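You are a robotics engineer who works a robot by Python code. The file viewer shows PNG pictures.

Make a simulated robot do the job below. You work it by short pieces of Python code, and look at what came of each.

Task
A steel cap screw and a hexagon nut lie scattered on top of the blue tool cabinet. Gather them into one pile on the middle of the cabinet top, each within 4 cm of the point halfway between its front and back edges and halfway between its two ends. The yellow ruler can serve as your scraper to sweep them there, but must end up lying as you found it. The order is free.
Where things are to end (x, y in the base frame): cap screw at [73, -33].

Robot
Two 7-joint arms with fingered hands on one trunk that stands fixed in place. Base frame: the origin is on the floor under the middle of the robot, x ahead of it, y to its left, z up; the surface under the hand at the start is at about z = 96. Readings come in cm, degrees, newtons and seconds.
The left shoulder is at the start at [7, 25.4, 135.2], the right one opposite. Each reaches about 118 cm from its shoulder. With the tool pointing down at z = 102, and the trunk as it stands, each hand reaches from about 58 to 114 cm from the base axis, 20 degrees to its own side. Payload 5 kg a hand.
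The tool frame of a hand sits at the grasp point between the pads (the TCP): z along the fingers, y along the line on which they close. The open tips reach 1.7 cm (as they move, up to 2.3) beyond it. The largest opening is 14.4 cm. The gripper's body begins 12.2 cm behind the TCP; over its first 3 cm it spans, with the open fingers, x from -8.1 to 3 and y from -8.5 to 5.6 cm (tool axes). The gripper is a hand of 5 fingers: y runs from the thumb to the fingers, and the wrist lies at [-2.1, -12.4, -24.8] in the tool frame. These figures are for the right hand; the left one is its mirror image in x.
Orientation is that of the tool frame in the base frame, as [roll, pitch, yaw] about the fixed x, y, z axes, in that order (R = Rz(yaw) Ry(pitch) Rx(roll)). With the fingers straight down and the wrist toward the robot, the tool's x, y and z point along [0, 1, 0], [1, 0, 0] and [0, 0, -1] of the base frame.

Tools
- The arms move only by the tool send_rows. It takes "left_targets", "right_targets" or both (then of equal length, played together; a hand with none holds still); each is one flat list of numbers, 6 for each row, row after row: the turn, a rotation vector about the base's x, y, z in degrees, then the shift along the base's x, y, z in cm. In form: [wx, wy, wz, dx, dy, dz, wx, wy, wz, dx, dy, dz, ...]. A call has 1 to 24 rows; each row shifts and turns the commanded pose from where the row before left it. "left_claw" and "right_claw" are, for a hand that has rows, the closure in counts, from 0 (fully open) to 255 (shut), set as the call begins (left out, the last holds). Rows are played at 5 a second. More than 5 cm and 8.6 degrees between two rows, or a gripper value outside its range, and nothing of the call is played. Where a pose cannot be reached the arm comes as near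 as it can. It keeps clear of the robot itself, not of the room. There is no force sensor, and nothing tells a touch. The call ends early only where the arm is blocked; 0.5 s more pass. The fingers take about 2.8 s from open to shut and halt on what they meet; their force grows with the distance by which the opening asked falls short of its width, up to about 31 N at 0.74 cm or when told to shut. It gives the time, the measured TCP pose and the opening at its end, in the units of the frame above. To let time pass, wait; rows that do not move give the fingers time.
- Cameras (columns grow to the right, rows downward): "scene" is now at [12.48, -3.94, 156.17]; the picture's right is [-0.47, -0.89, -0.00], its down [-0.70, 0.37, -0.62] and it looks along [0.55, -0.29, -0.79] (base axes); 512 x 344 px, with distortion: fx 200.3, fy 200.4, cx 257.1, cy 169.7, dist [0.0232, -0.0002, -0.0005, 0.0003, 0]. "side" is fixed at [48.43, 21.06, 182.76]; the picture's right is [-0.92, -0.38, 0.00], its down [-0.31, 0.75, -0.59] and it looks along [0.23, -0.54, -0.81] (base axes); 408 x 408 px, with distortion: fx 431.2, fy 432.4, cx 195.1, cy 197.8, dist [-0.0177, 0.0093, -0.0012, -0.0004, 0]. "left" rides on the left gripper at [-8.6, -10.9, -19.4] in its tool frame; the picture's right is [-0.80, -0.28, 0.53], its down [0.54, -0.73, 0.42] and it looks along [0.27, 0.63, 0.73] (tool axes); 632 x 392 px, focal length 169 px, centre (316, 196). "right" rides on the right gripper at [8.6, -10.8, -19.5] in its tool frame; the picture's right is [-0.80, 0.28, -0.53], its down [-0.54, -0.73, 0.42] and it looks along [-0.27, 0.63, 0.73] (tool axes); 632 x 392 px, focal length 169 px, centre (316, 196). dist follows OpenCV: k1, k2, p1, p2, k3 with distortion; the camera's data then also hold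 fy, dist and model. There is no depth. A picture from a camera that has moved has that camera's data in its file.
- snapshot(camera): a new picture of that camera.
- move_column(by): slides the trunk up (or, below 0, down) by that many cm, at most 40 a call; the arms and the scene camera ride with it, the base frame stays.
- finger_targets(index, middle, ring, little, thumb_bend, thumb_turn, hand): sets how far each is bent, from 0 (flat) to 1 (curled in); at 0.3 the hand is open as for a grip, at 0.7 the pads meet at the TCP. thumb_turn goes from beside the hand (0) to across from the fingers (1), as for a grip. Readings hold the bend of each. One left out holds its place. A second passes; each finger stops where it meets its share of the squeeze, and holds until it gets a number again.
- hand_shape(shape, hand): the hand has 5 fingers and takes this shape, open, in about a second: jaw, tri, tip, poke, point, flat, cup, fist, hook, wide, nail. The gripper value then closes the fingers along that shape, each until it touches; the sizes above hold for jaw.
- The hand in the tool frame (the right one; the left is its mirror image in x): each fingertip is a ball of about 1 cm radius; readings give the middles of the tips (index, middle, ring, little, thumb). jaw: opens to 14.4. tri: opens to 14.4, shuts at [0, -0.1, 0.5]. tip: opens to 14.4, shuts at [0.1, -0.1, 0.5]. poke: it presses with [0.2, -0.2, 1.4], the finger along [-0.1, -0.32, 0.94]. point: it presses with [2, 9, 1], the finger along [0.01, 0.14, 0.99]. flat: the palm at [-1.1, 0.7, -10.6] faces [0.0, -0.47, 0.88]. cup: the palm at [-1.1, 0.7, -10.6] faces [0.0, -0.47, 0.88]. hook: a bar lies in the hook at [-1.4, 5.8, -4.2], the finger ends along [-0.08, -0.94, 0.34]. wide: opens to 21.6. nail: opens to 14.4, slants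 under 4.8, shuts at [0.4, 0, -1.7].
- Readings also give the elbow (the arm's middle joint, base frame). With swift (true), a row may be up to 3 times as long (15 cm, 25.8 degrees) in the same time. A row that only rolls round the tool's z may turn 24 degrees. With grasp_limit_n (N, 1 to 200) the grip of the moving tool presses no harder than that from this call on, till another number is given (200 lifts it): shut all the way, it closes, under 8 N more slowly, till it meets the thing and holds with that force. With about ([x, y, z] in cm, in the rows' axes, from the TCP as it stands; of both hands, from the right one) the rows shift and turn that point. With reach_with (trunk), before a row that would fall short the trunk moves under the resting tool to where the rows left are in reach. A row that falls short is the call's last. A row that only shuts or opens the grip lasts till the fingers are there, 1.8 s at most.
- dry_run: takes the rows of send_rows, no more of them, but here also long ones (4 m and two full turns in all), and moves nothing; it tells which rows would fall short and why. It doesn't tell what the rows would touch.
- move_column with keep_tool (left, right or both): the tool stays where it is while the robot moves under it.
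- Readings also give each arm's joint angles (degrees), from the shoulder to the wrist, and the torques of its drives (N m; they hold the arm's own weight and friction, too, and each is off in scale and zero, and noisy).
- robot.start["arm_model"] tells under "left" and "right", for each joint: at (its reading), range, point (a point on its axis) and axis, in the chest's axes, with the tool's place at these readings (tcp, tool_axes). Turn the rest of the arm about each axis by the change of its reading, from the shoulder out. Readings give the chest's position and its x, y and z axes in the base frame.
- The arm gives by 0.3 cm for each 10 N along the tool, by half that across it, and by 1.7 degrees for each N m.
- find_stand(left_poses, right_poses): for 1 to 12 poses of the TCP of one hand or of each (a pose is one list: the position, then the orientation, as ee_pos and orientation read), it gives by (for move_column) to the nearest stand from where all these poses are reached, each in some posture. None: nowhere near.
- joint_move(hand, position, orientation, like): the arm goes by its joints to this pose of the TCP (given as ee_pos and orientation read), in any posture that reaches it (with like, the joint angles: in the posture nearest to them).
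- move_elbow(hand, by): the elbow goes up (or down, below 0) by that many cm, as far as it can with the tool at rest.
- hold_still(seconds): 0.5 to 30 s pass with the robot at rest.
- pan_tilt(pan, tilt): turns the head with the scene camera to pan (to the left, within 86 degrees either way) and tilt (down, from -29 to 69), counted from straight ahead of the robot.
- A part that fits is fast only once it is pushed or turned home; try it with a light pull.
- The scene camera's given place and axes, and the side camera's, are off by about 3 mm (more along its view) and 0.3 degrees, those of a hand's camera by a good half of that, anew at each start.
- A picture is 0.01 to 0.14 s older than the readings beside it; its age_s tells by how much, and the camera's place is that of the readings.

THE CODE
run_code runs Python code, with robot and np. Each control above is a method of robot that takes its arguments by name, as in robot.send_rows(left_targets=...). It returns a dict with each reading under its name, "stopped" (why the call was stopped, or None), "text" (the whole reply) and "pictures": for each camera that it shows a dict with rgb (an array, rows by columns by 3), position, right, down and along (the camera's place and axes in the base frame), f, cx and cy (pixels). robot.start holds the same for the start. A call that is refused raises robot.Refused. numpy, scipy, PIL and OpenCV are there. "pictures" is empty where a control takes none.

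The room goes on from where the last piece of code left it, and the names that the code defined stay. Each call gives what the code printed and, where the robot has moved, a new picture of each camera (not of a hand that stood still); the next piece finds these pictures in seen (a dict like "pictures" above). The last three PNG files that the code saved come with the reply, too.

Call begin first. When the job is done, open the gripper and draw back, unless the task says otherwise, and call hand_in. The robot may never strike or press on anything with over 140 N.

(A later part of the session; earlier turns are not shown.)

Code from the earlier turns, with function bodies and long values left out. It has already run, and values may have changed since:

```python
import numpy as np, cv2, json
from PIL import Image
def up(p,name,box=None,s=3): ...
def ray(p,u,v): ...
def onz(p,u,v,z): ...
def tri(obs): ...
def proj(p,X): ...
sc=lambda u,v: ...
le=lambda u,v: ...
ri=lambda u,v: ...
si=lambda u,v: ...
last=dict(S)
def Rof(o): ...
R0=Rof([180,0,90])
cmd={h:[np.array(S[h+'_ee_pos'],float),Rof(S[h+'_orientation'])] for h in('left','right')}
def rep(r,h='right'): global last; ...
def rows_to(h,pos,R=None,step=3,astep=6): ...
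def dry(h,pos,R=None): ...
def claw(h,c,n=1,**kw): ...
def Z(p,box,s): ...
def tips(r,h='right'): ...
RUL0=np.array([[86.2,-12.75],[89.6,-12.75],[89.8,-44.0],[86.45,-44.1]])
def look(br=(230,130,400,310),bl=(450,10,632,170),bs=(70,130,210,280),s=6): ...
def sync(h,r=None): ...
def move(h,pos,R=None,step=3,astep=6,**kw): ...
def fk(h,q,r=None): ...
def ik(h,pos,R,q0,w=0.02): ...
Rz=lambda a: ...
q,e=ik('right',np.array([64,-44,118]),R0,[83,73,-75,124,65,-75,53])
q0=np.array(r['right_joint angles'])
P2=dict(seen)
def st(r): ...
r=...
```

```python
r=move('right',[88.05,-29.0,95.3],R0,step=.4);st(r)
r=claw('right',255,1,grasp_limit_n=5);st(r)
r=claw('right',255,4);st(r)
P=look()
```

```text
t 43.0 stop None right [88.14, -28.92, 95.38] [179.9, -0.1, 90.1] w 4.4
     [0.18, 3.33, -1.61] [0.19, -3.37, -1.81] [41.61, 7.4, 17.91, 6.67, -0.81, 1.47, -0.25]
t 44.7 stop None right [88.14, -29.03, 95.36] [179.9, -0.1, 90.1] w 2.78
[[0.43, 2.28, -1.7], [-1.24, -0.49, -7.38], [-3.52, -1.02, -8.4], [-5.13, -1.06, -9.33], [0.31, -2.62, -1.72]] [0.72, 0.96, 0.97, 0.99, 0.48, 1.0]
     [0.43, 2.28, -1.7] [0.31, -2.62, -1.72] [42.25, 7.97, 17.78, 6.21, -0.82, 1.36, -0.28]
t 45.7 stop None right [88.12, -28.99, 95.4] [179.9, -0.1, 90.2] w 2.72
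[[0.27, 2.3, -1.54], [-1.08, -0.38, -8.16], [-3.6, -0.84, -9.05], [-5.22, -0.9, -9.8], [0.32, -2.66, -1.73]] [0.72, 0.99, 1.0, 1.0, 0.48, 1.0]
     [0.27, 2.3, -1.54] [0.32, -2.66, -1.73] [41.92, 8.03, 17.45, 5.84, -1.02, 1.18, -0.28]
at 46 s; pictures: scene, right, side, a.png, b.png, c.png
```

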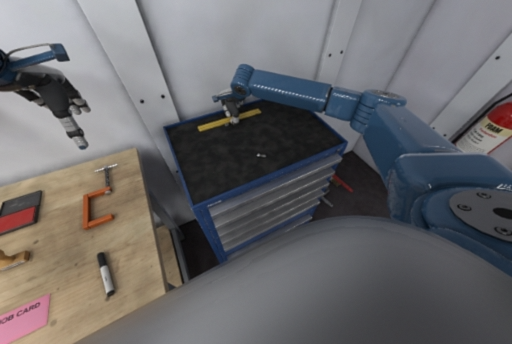

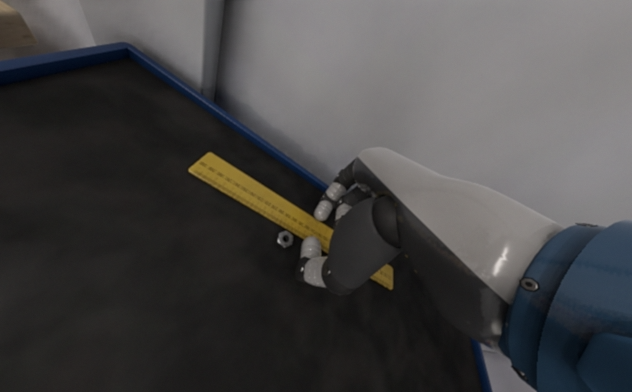

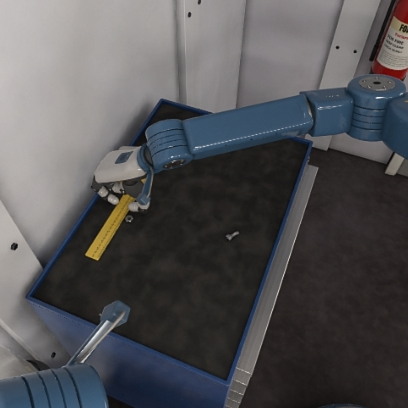

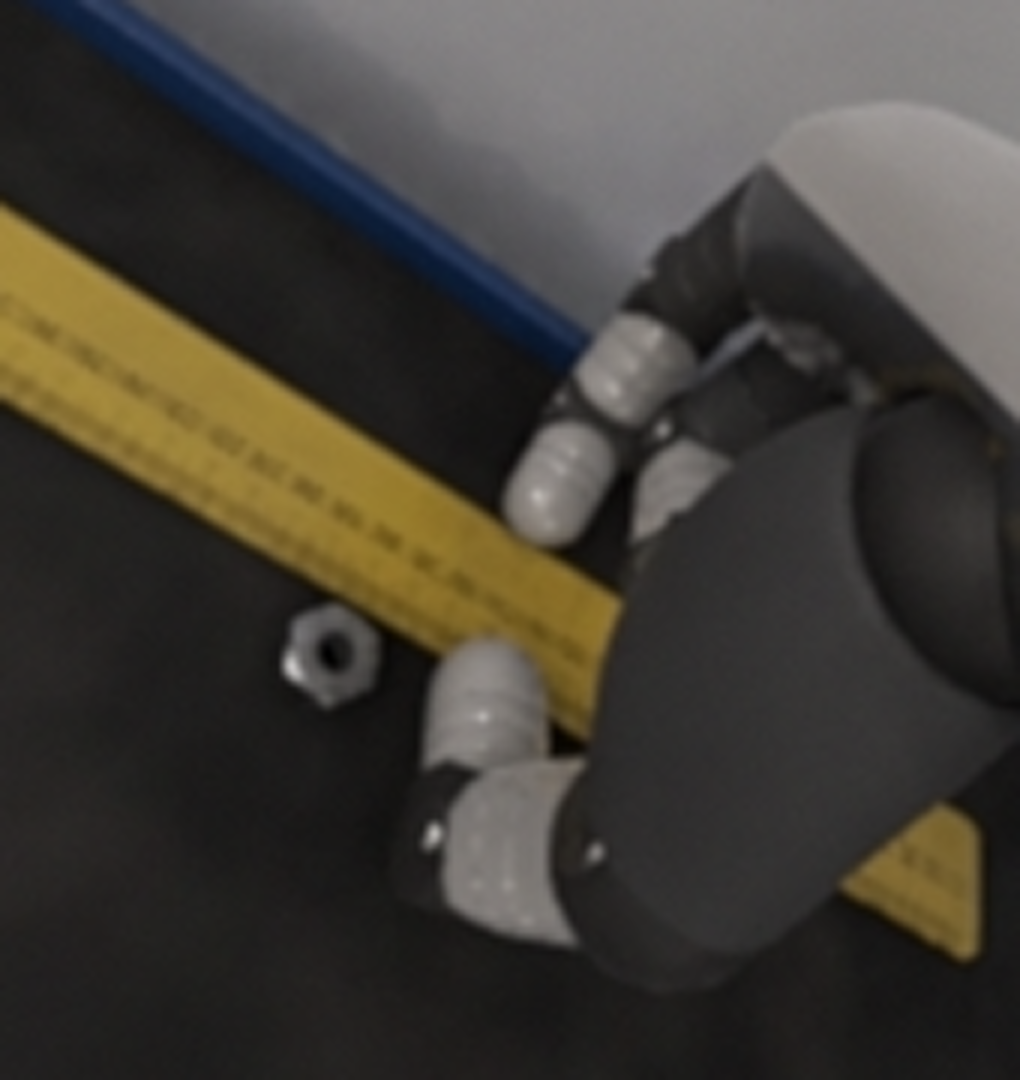

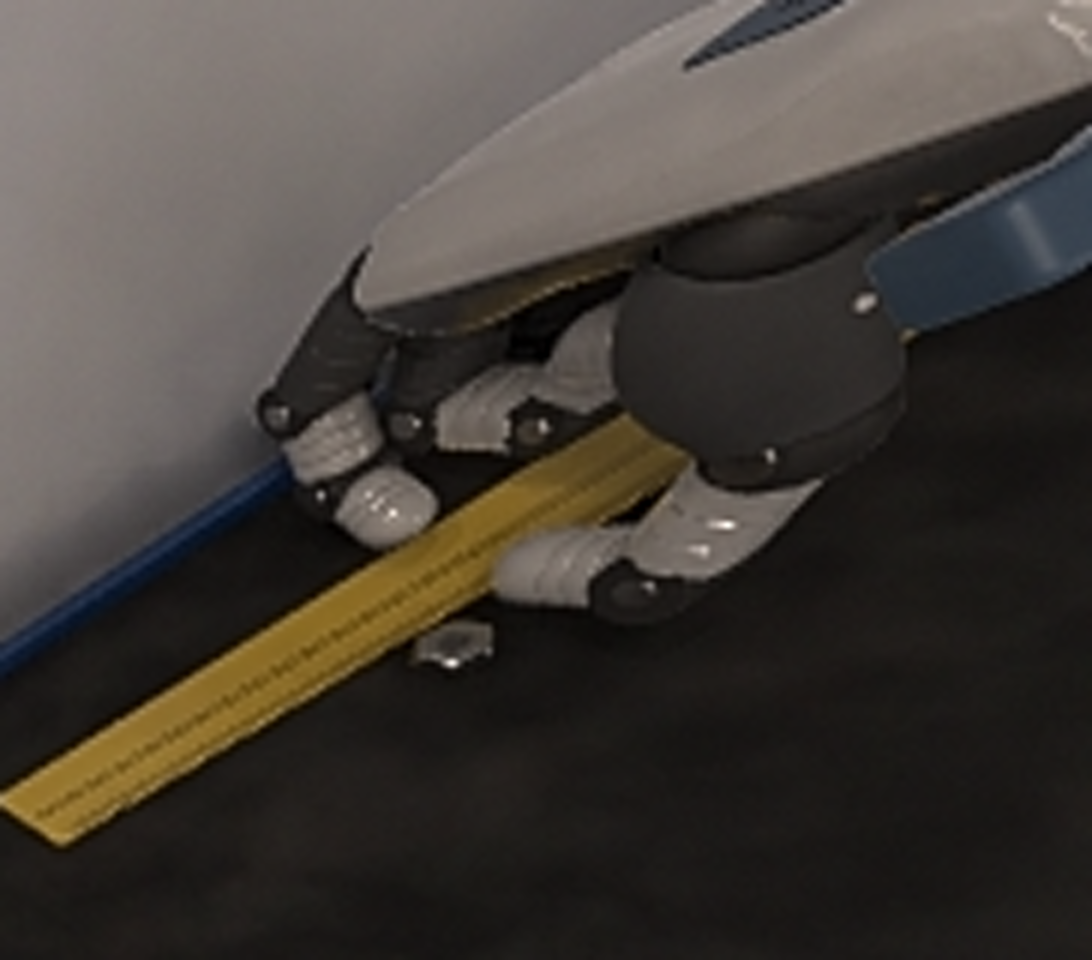

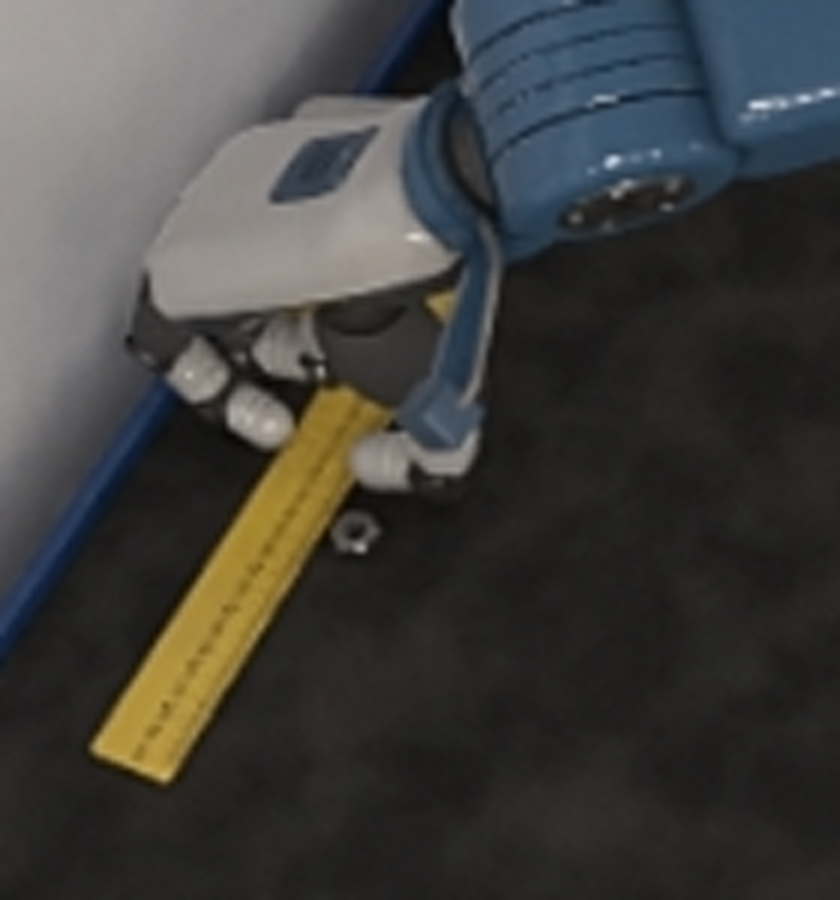

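```python
PG=P
def ymask(im):
    im=im.astype(float);return (im[...,0]>90)&(im[...,0]-im[...,2]>55)&(im[...,1]-im[...,2]>40)
def rend(p):
    m=ymask(p['rgb']);m[:120]=0;m[330:]=0;m[:,:150]=0;m[:,430:]=0
    v,u=np.nonzero(m);a=u<300;b=u>365
    return np.array([u[a].mean(),v[a].mean(),a.sum(),u[b].mean(),v[b].mean(),b.sum()])
print(rend(PG['right']))
r=move('right',[88.05,-29.0,96.4],R0,step=.6);st(r)
P=look(br=(170,130,420,310),s=4);print(rend(P['right']))
```

```text
[ 246.77  190.76 3128.    384.25  276.23  277.  ]
t 46.6 stop None right [88.01, -29.04, 96.48] [180.0, -0.1, 90.1] w 2.65
     [0.27, 2.3, -1.54] [0.32, -2.66, -1.73] [44.7, 7.78, 19.48, 6.3, -1.14, 1.55, -0.27]
[ 247.25  192.6  3065.    385.9   276.06  331.  ]
at 47 s; pictures: scene, right, side, a.png, b.png, c.png
```

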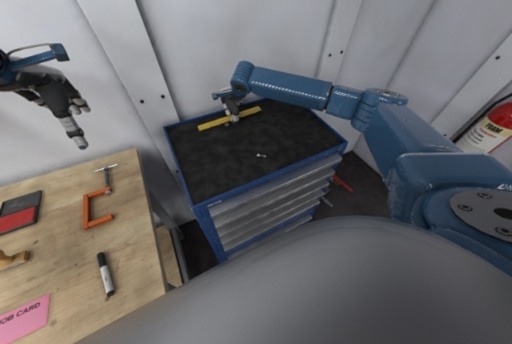

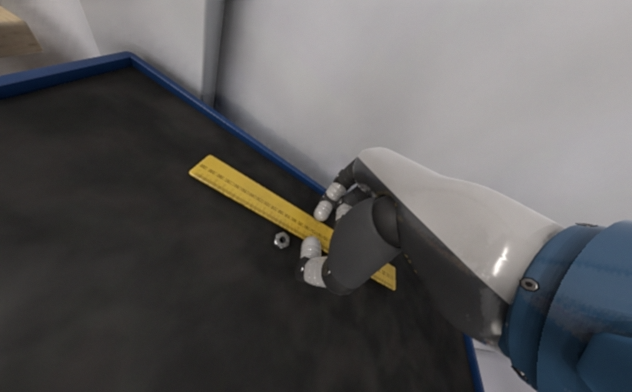

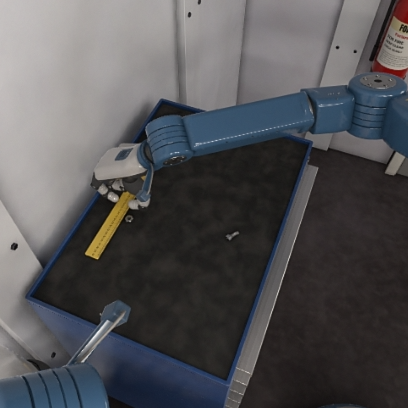

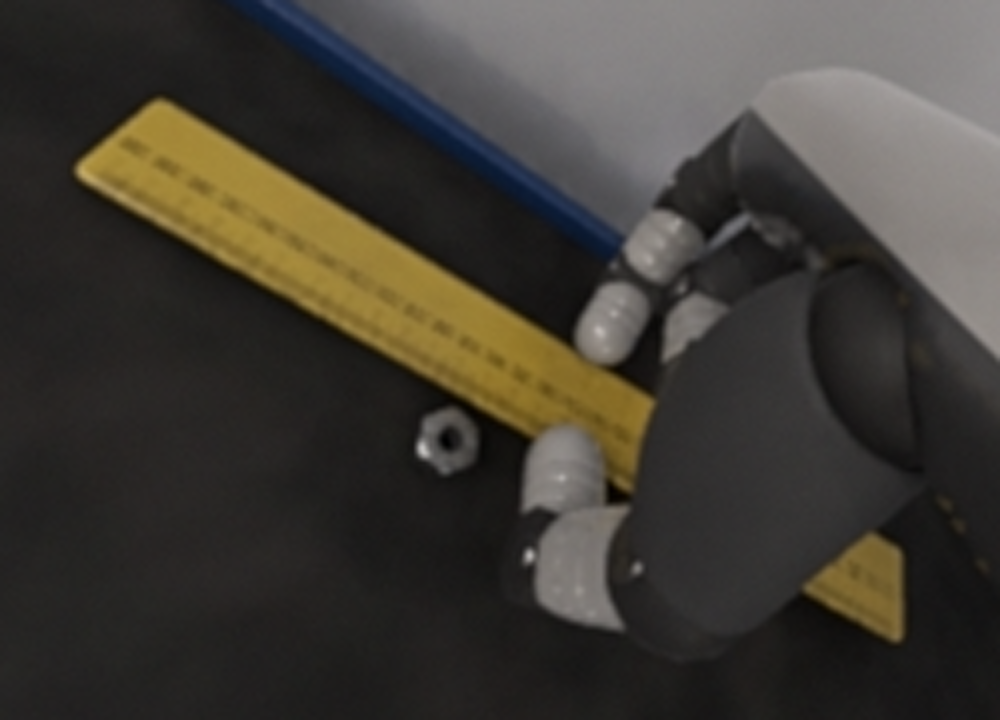

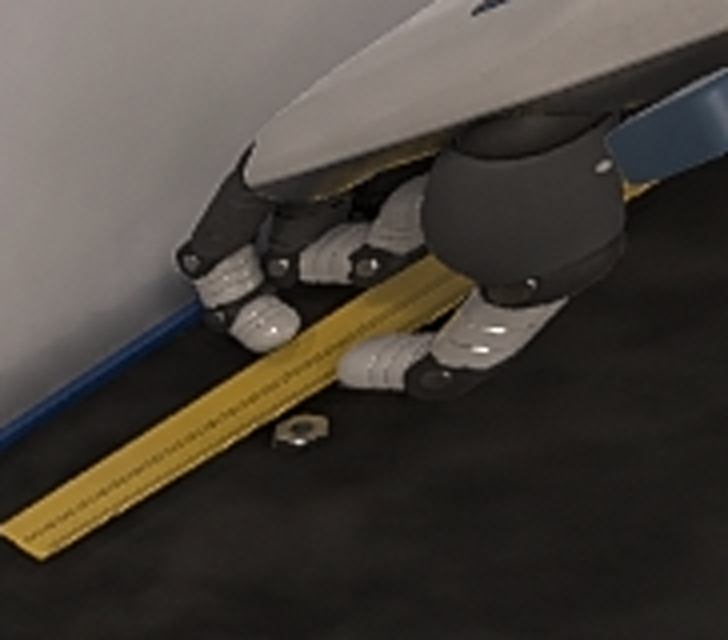

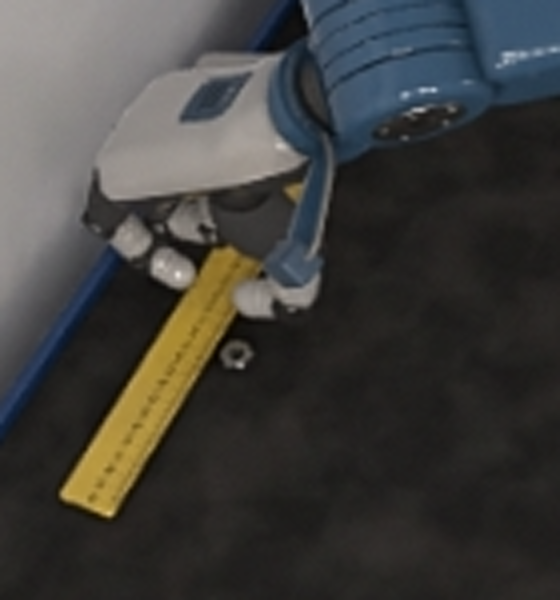

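```python
def yscore(im):
    im=im.astype(float);return (im[...,0]+im[...,1])/2-im[...,2]
def edgepts(p,roi=None):
    y=cv2.GaussianBlur(yscore(p['rgb']),(0,0),0.6)
    s=4;Y=cv2.resize(y,None,fx=s,fy=s,interpolation=cv2.INTER_CUBIC)
    m=(Y>42).astype(np.uint8)
    cs,_=cv2.findContours(m,cv2.RETR_EXTERNAL,cv2.CHAIN_APPROX_NONE)
    return [((c[:,0]+.5)/s-.5) for c in cs if len(c)>60]
def corners_near(p,guess,rad=7):
    cs=np.vstack(edgepts(p));out=[]
    cen=np.mean(guess,0)
    for i,g in enumerate(guess):
        a=guess[(i+1)%4]-g;b=guess[i-1]-g;d=-(a/np.linalg.norm(a)+b/np.linalg.norm(b))
        n=cs[np.linalg.norm(cs-g,axis=1)<rad]
        out.append(n[np.argmax(n@d)] if len(n) else [np.nan,np.nan])
    return np.array(out)
RUL3=np.c_[RUL0,[96.15,96.35,96.35,96.15]]
for nm,PP in(('grip',PG),('lift',P)):
    C={k:corners_near(PP[k],proj(PP[k],RUL3)) for k in PP}
    print(nm,C['right'].ravel())
    for i in(0,1):
        print(i,*tri([(PP[k],*C[k][i]) for k in PP]))
# stroke plan
n=np.array([84.87,-25.18]);
for s in range(16):
    th=np.interp(s,[0,2,15],[0,6,48]);ph=np.radians(th+np.interp(s,[0,3],[5,10]))
    print(s,n,round(th),'back corner x',round(n[0]+20*np.sin(np.radians(th))+4.3*np.cos(np.radians(th)),1))
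    n=n-np.array([np.cos(ph),np.sin(ph)])
```

```text
grip [188.12 170.62 208.12 151.88 391.62 268.38 390.62 288.38]
0 [ 86.65 -12.91  95.86] [0.13, 0.3, 0.19]
1 [ 89.67 -12.87  96.18] [0.06, 0.23, 0.2]
lift [188.62 172.62 209.38 154.38 393.38 267.62 392.38 288.62]
0 [ 86.59 -12.89  96.38] [0.16, 0.32, 0.17]
1 [ 89.67 -12.95  96.68] [0.07, 0.26, 0.22]
0 [ 84.87 -25.18] 0 back corner x 89.2
1 [ 83.87 -25.27] 3 back corner x 89.2
2 [ 82.89 -25.44] 6 back corner x 89.3
3 [ 81.92 -25.68] 9 back corner x 89.4
4 [ 80.97 -26.01] 12 back corner x 89.5
5 [ 80.05 -26.39] 16 back corner x 89.6
6 [ 79.15 -26.83] 19 back corner x 89.7
7 [ 78.27 -27.31] 22 back corner x 89.8
8 [ 77.43 -27.84] 25 back corner x 89.9
9 [ 76.61 -28.42] 29 back corner x 90.0
10 [ 75.83 -29.05] 32 back corner x 90.0
11 [ 75.09 -29.71] 35 back corner x 90.1
12 [ 74.38 -30.42] 38 back corner x 90.2
13 [ 73.71 -31.17] 42 back corner x 90.2
14 [ 73.09 -31.95] 45 back corner x 90.2
15 [ 72.52 -32.77] 48 back corner x 90.3
at 47 s; pictures: none, as the robot has not moved
```

```python
def path(h,poses,**kw):
    p,Rc=cmd[h];rows=[]
    for q,R in poses:
        q=np.array(q,float);rows.append(list((R*Rc.inv()).as_rotvec(degrees=True))+list(q-p));p,Rc=q,R
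    for i in range(0,len(rows),24):
        r=robot.send_rows(**{h+'_targets':[float(x) for row in rows[i:i+24] for x in row]},**kw)
        if r['stopped'] or 'out of reach' in r['text']:
            rep(r,h);print('!!',[l for l in r['text'].split('\n') if 'reach' in l or 'block' in l or 'stop' in l]);sync(h,r);return r
    cmd[h]=[p,Rc];rep(r,h);return r
ZS=95.82
def tcp_for(n,th,off,z=ZS): return np.r_[np.array(n)-Rz(th).apply([off[0],off[1],0])[:2],z],Rz(th)*R0
n=np.array([84.87,-25.18]);plan=[]
for k in range(29):
    s=k*.5;th=np.interp(s,[0,2,14],[0,12,50]);ph=np.radians(th+np.interp(s,[0,3],[5,10]))
    plan.append((n.copy(),th));n=n-.5*np.array([np.cos(ph),np.sin(ph)])
for n,th in plan[::4]: print(n,round(th),round(n[0]+20.3*np.sin(np.radians(th))+4.3*np.cos(np.radians(th)),1))
OFF=(-2.65,4.6)
r=move('right',[88.05,-29.8,96.2],R0,step=.4)
r=move('right',[88.05,-29.8,ZS],R0,step=.4);st(r)
r=path('right',[tcp_for(n,th,OFF) for n,th in plan[:9]]);st(r)
def lookat(X,half=(60,45),s=6):
    P={k:robot.snapshot(camera=k)['pictures'][k] for k in('right','left','side')};ims=[]
    for k,m in(('right',1.5),('left',1),('side',1)):
        p=P[k];c=proj(p,X)[0];w,h=int(half[0]*m),int(half[1]*m)
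        im=cv2.getRectSubPix(p['rgb'],(2*w,2*h),(float(c[0]),float(c[1])))
        im=cv2.resize(im,(2*half[0]*s,2*half[1]*s),interpolation=cv2.INTER_CUBIC)
        cv2.drawMarker(im,(half[0]*s,half[1]*s),(255,0,0),cv2.MARKER_CROSS,12,1);ims.append(im)
    for im,nm in zip(ims,'abc'): Image.fromarray(im).save(nm+'.png')
    return P
P=lookat(np.r_[plan[8][0],96.7]);print(rend(P['right']))
```

```text
[ 84.87 -25.18] 0 89.2
[ 82.91 -25.55] 12 91.3
[ 81.08 -26.36] 18 91.5
[ 79.36 -27.38] 25 91.7
[ 77.77 -28.58] 31 91.9
[ 76.31 -29.95] 37 92.0
[ 75.02 -31.48] 44 92.1
[ 73.9  -33.14] 50 92.2
t 47.7 stop None right [87.98, -29.68, 96.18] [180.0, -0.1, 90.1] w 2.65
t 48.2 stop None right [88.07, -29.75, 95.93] [180.0, -0.1, 90.1] w 2.65
     [0.27, 2.3, -1.54] [0.32, -2.66, -1.73] [44.74, 8.37, 19.99, 6.61, -1.25, 1.82, -0.22]
t 50.3 stop None right [85.12, -29.82, 95.78] [179.8, 0.0, 108.2] w 2.65
     [0.27, 2.3, -1.54] [0.32, -2.66, -1.73] [43.09, 8.39, 20.27, 5.84, -0.52, 2.24, -0.27]
[ 246.78  191.02 3006.    384.74  275.87  242.  ]
at 50 s; pictures: scene, right, side, a.png, b.png, c.png
```

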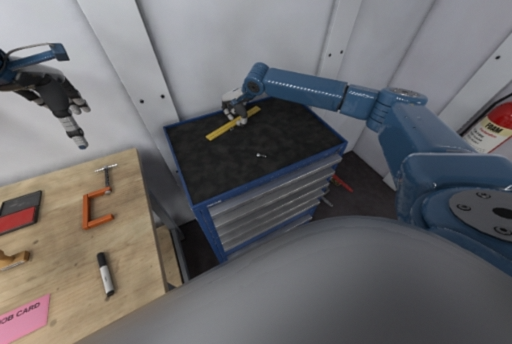

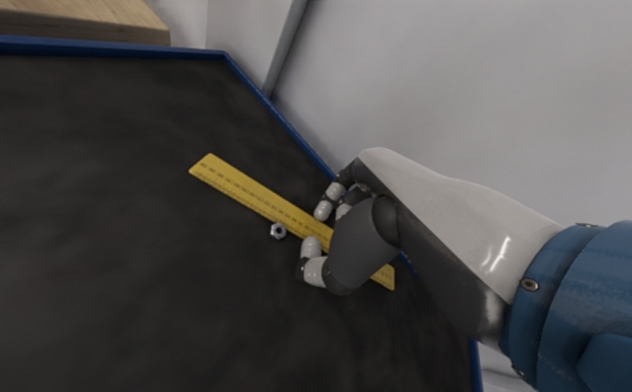

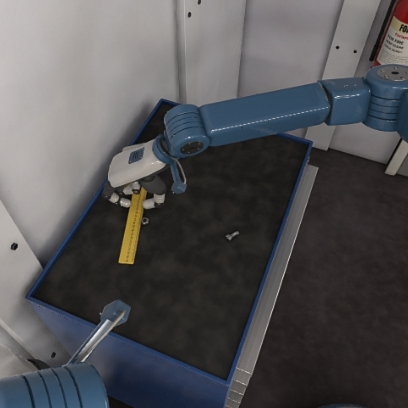

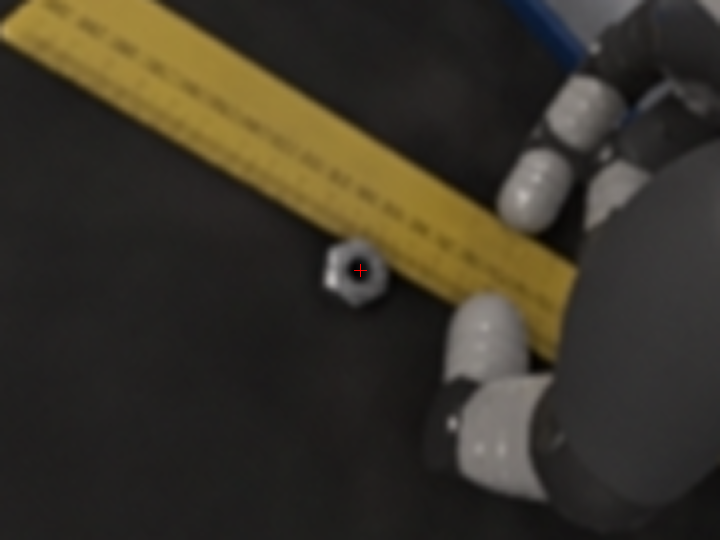

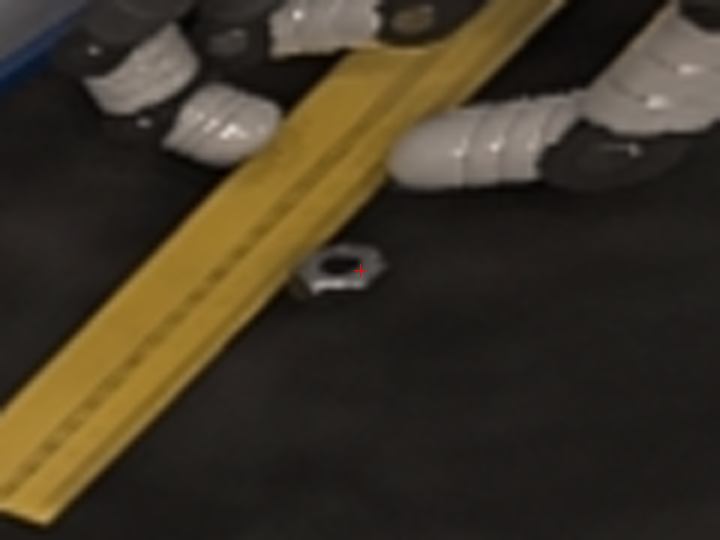

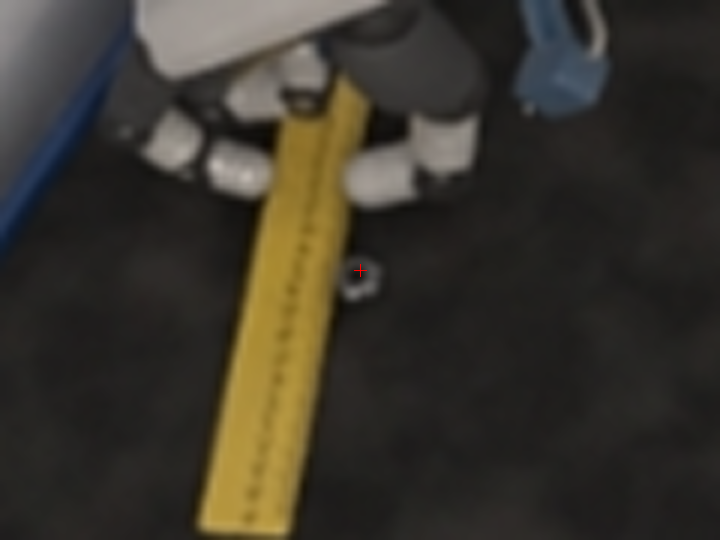

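```python
r=path('right',[tcp_for(n,th,OFF) for n,th in plan[9:19]]);st(r)
P=lookat(np.r_[plan[18][0],96.7]);print(rend(P['right']))
```

```text
t 52.9 stop None right [81.7, -31.48, 95.75] [-180.0, -0.1, 124.1] w 2.65
     [0.27, 2.3, -1.54] [0.32, -2.66, -1.73] [40.51, 10.04, 20.75, 5.28, 0.31, 2.28, -0.31]
[ 246.92  191.18 2984.    385.79  273.98  123.  ]
at 53 s; pictures: scene, right, side, a.png, b.png, c.png
```

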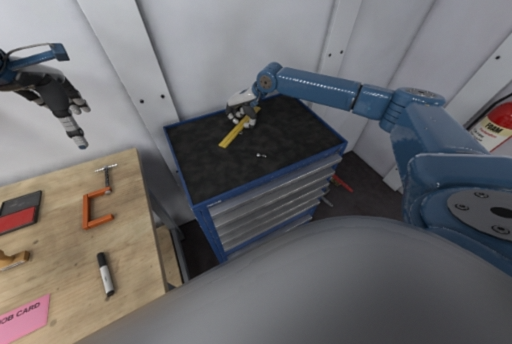

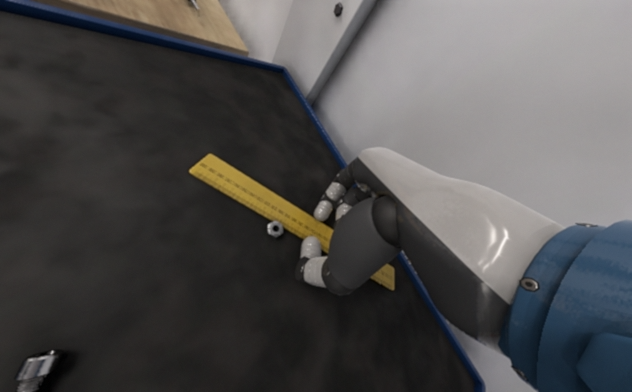

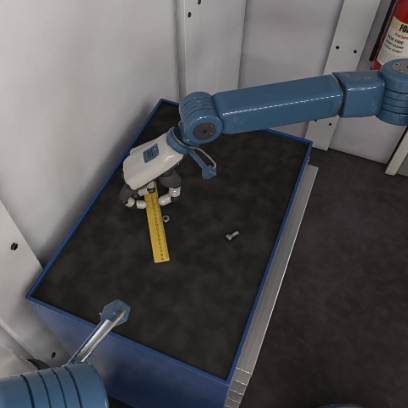

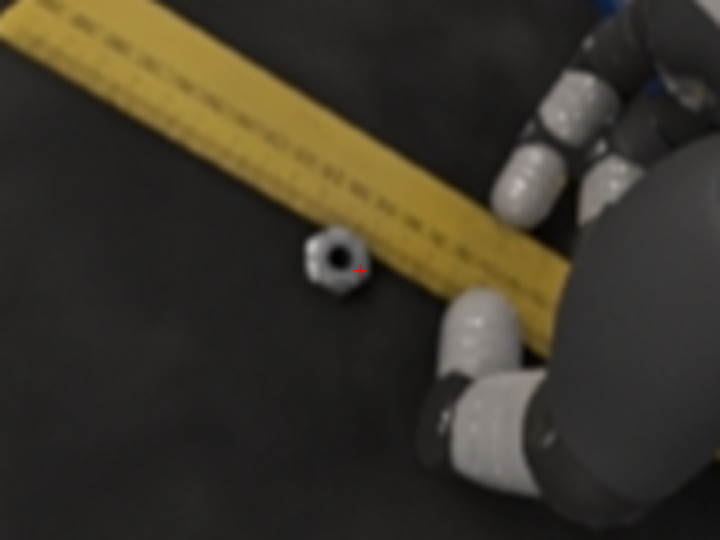

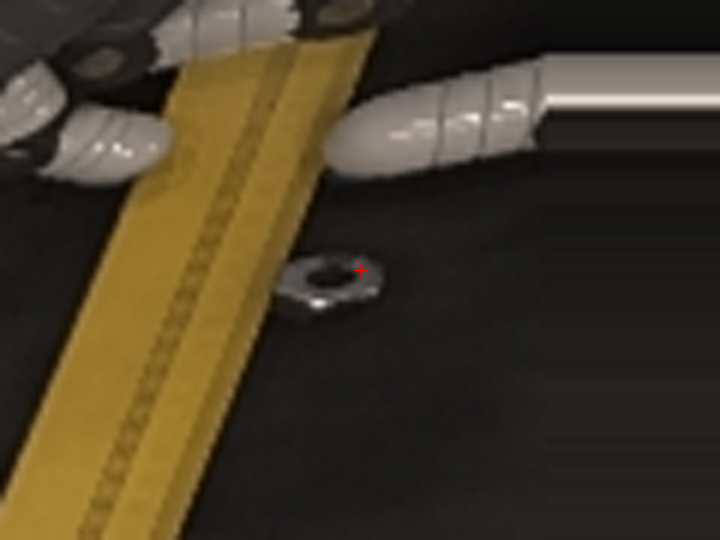

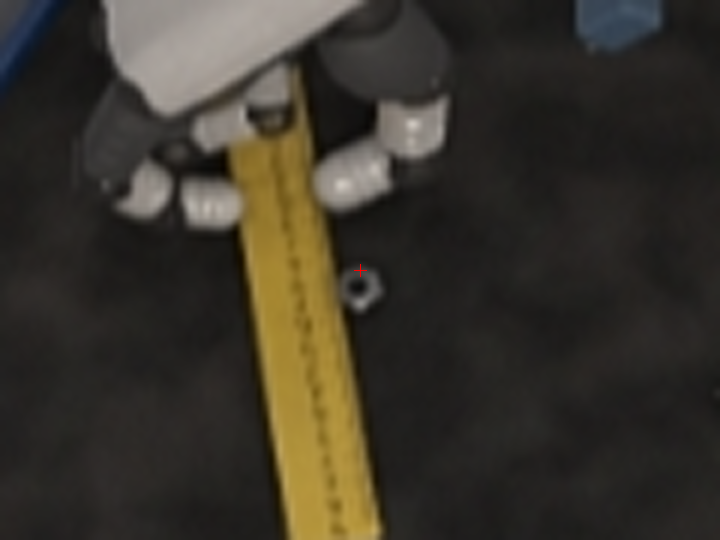

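```python
r=path('right',[tcp_for(n,th,OFF) for n,th in plan[19:]]);st(r)
P=lookat(np.r_[plan[-1][0],96.7]);print(rend(P['right']),r['right_joint angles'])
```

```text
t 55.2 stop None right [79.15, -34.09, 95.72] [179.9, -0.1, 139.7] w 2.65
     [0.45, 2.17, -1.59] [0.15, -2.55, -1.76] [39.08, 12.35, 20.42, 5.76, 1.05, 2.02, -0.28]
[ 245.01  193.73 3036.    387.88  271.6   118.  ] [62.6, 57.2, -68.3, 88.7, 91.0, -53.3, -26.1]
at 55 s; pictures: scene, right, side, a.png, b.png, c.png
```

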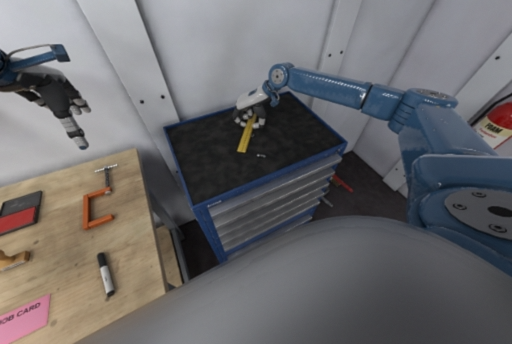

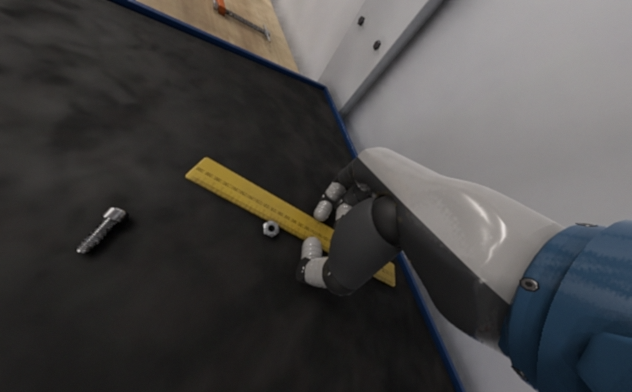

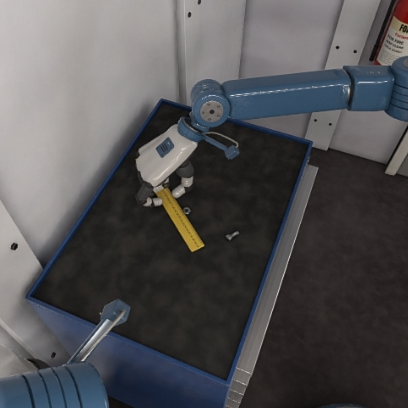

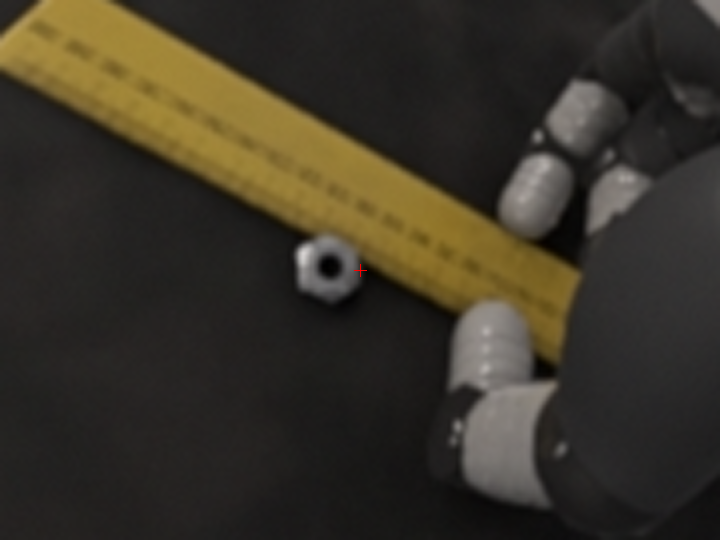

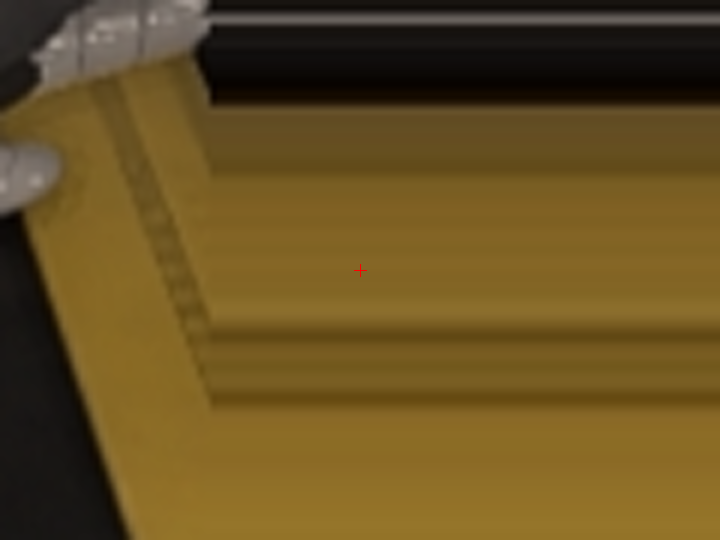

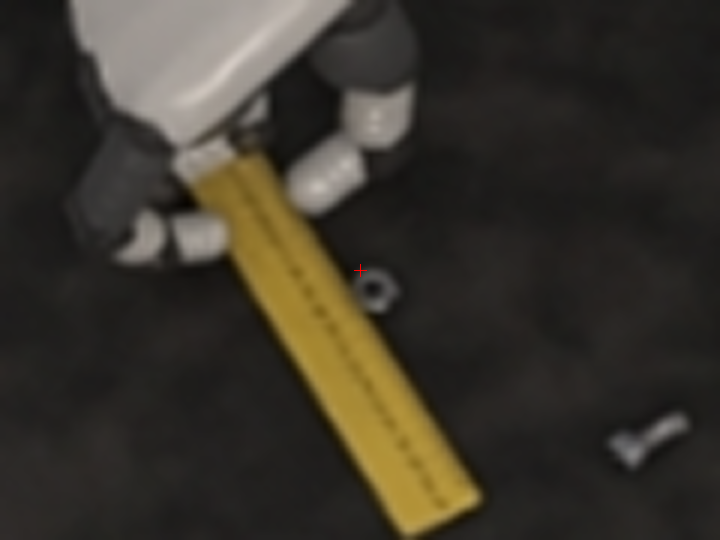

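```python
p=cmd['right'][0].copy();R=cmd['right'][1]
back=Rz(50).apply([1,0,0])
r=move('right',p+[0,0,0.35]+back*0.3,R,step=.3);st(r)
r=move('right',p+[0,0,0.7]+back*1.0+[-0.3,0.3,0],R,step=.4);st(r)
r=move('right',cmd['right'][0]+[0,0,1.2],R,step=.4);st(r)
r=move('left',[72,12,118],Rz(-28)*R0)
P=lookat([76,-33,96.7],half=(90,70),s=5);print(rend(P['right']))
```

```text
t 55.9 stop None right [79.27, -33.9, 96.16] [180.0, -0.2, 139.7] w 2.65
     [0.45, 2.17, -1.59] [0.15, -2.55, -1.76] [39.89, 11.61, 19.8, 5.08, 0.88, 2.02, -0.23]
t 57.0 stop None right [79.53, -33.12, 96.51] [-180.0, -0.2, 139.6] w 2.59
     [0.45, 2.17, -1.59] [0.18, -2.75, -1.71] [40.08, 11.15, 20.12, 5.22, 0.81, 2.18, -0.23]
t 58.0 stop None right [79.57, -32.96, 97.85] [179.9, -0.3, 139.6] w 2.59
     [0.45, 2.17, -1.59] [0.18, -2.75, -1.71] [40.1, 11.52, 20.42, 4.84, 1.02, 2.06, -0.28]
t 59.3 stop None left [71.83, 12.33, 118.12] [-179.8, -0.4, 61.8] w 14.37
[ 246.12  195.79 3063.    388.91  272.2   188.  ]
at 59 s; pictures: scene, right, left, side, a.png, b.png, c.png
```

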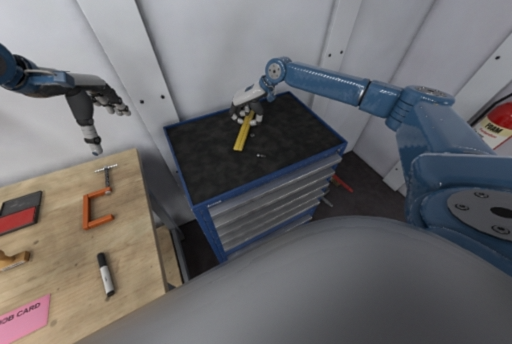

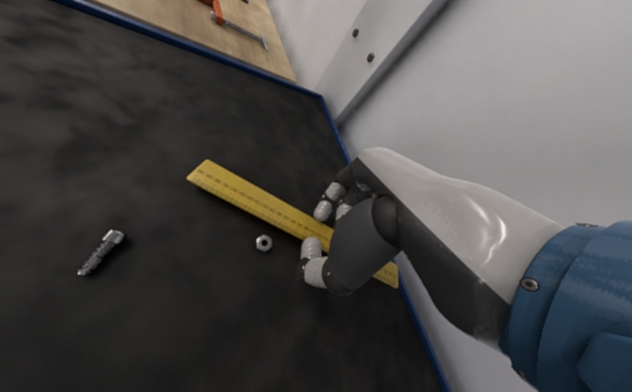

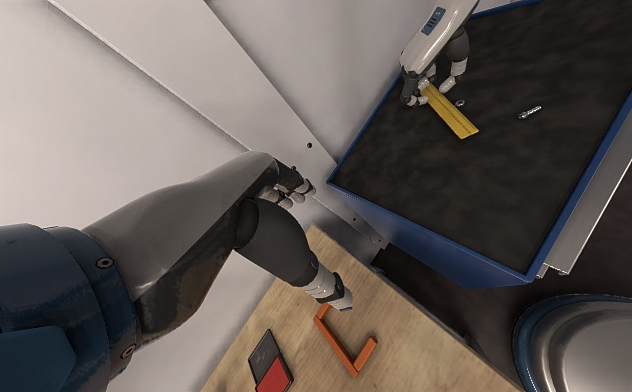

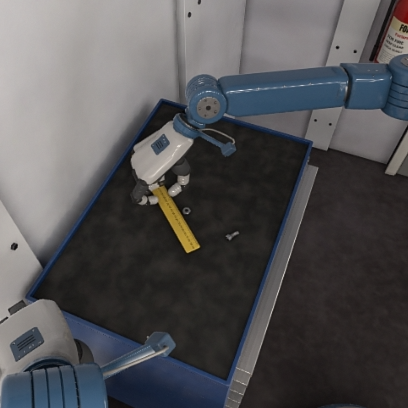

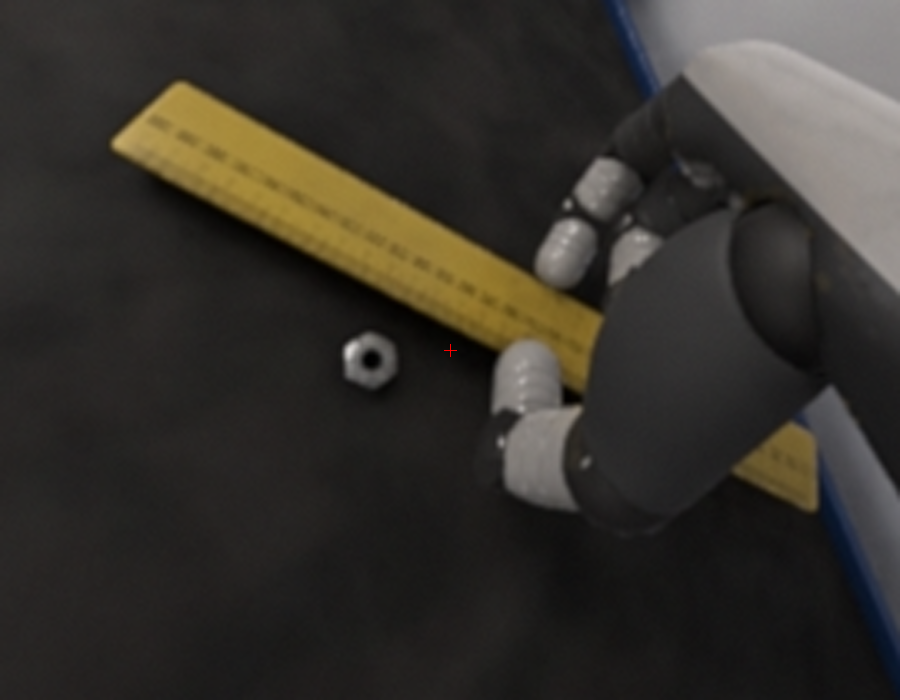

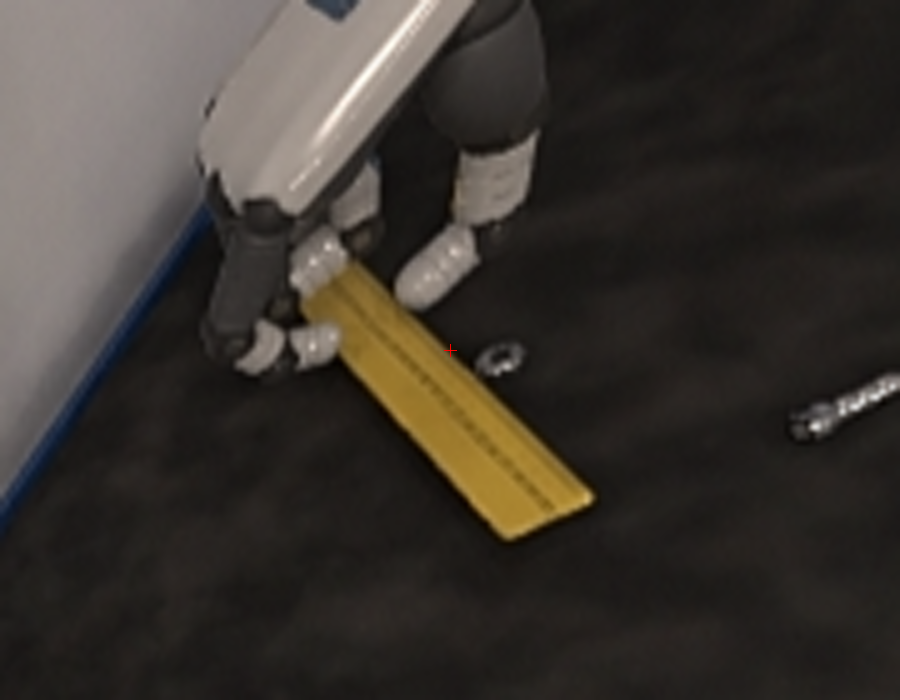

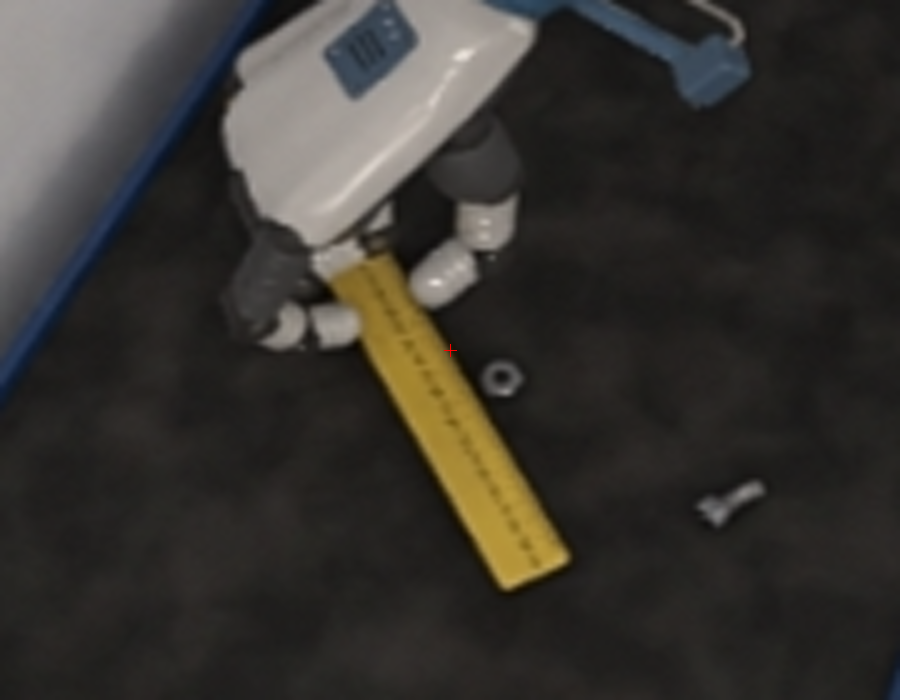

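```python
def LA(P,X,half,s):
    f={}
    for k,m in(('right',1.5),('left',1),('side',1)):
        c=proj(P[k],X)[0]
        f[k]=(lambda p,c,m:(lambda u,v:(p,c[0]+(u+.5-half[0]*s)/s*m,c[1]+(v+.5-half[1]*s)/s*m)))(P[k],c,m)
    return f['right'],f['left'],f['side']
a,b,c=LA(P,[76,-33,96.7],(90,70),5)
def totool(X,r=None):
    r=r or last;return Rof(r['right_orientation']).inv().apply(np.array(X)-r['right_ee_pos'])
print('nut',*tri([a(371,359),b(501,356),c(502,378)]),onz(*a(371,359),96.75))
for o in([a(108,146),b(597,498),c(572,561)],[a(180,79),b(507,543),c(503,592)]):
    X,e=tri(o);print(X,e,totool(X))
print('screw head',*tri([(P['right'],114,237),b(812,422),c(713,510)]))
print('screw tip',*tri([(P['right'],82,273),(P['left'],540,107.5),c(762,487)]))
up(P['right'],'a.png',(60,210,150,290),10)
```

```text
nut [ 73.22 -32.62  96.53] [0.2, 0.4, 0.19] [ 72.93 -32.69  96.75]
[ 66.15 -24.23  97.22] [0.21, 0.41, 0.21] [15.92 -2.02  0.69]
[ 68.32 -21.47  97.23] [0.17, 0.28, 0.11] [16.06  1.48  0.69]
screw head [ 61.26 -29.48  96.6 ] [0.24, 0.45, 0.22]
screw tip [ 59.63 -31.8   96.24] [0.15, 0.36, 0.23]
at 59 s; pictures: a.png
```

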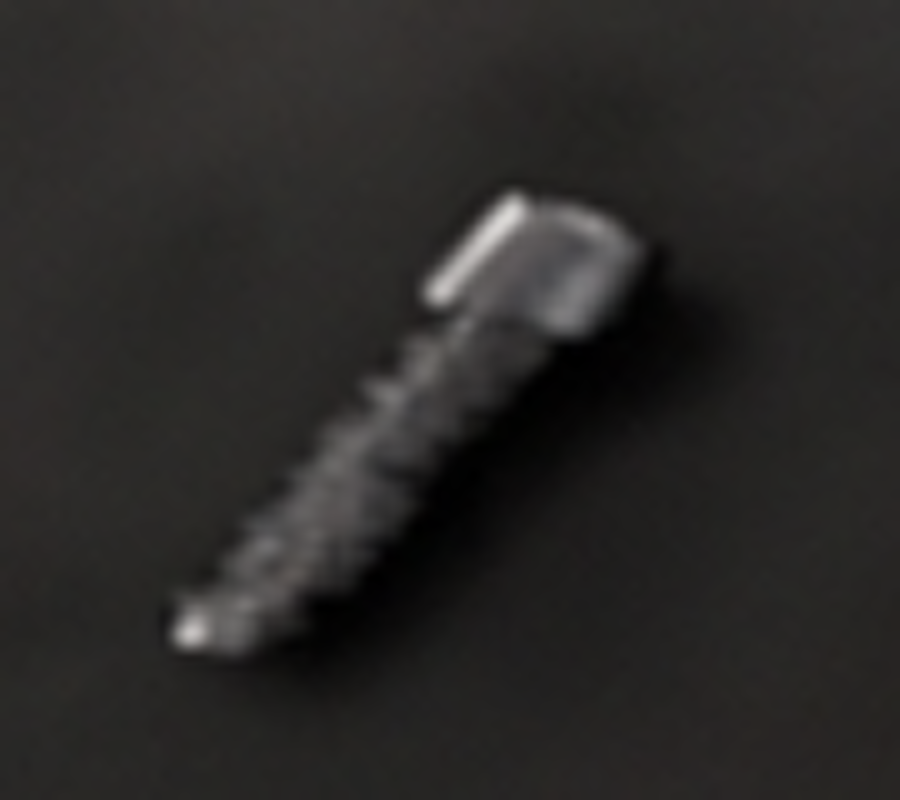

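```python
def rcorn(p):
    g=np.array([[186,178],[207,158],[398,264],[399,288]],float)
    return corners_near(p,g,10).ravel()
print(rcorn(P['right']))
r=robot.hold_still(seconds=2);rep(r)
p=robot.snapshot(camera='right')['pictures']['right'];print(rcorn(p))
# thumb distal joint at the time of the grip
g_r=Z(PG['right'],(230,130),6);g_l=Z(PG['left'],(450,10),6);g_s=Z(PG['side'],(70,130),6)
print('thumb joint bolt',*tri([g_r(433,835),g_l(628,592),g_s(440,487)]))
up(P['left'],'a.png',(490,60,632,300),4)
up(P2['right'],'b.png',(0,200,340,392),3)
for x in(50.0,50.5,51.0):
  for z in (96,97): print(x,z,(proj(P2['right'],[x,-36,z])-[0,200]+.5)*3,(proj(P['side'],[x,-36,z])))
up(P['side'],'c.png',(230,190,310,270),10)
```

```text
[186.38 178.38 205.62 159.12 395.62 266.38 395.62 285.62]
t 61.3 stop None right [79.57, -32.99, 97.85] [179.9, -0.2, 139.7] w 2.69
[188.62 175.38 207.62 157.12 395.62 267.62 395.62 287.62]
thumb joint bolt [ 82.54 -27.86  97.83] [0.19, 0.46, 0.39]
50.0 96 [[547.6  340.85]] [[281.83 231.36]]
50.0 97 [[546.87 342.26]] [[282.53 229.11]]
50.5 96 [[554.45 330.66]] [[279.78 230.67]]
50.5 97 [[553.91 331.79]] [[280.46 228.42]]
51.0 96 [[561.16 320.68]] [[277.73 229.98]]
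51.0 97 [[560.79 321.55]] [[278.4  227.72]]
at 61 s; pictures: scene, side, a.png, b.png, c.png
```

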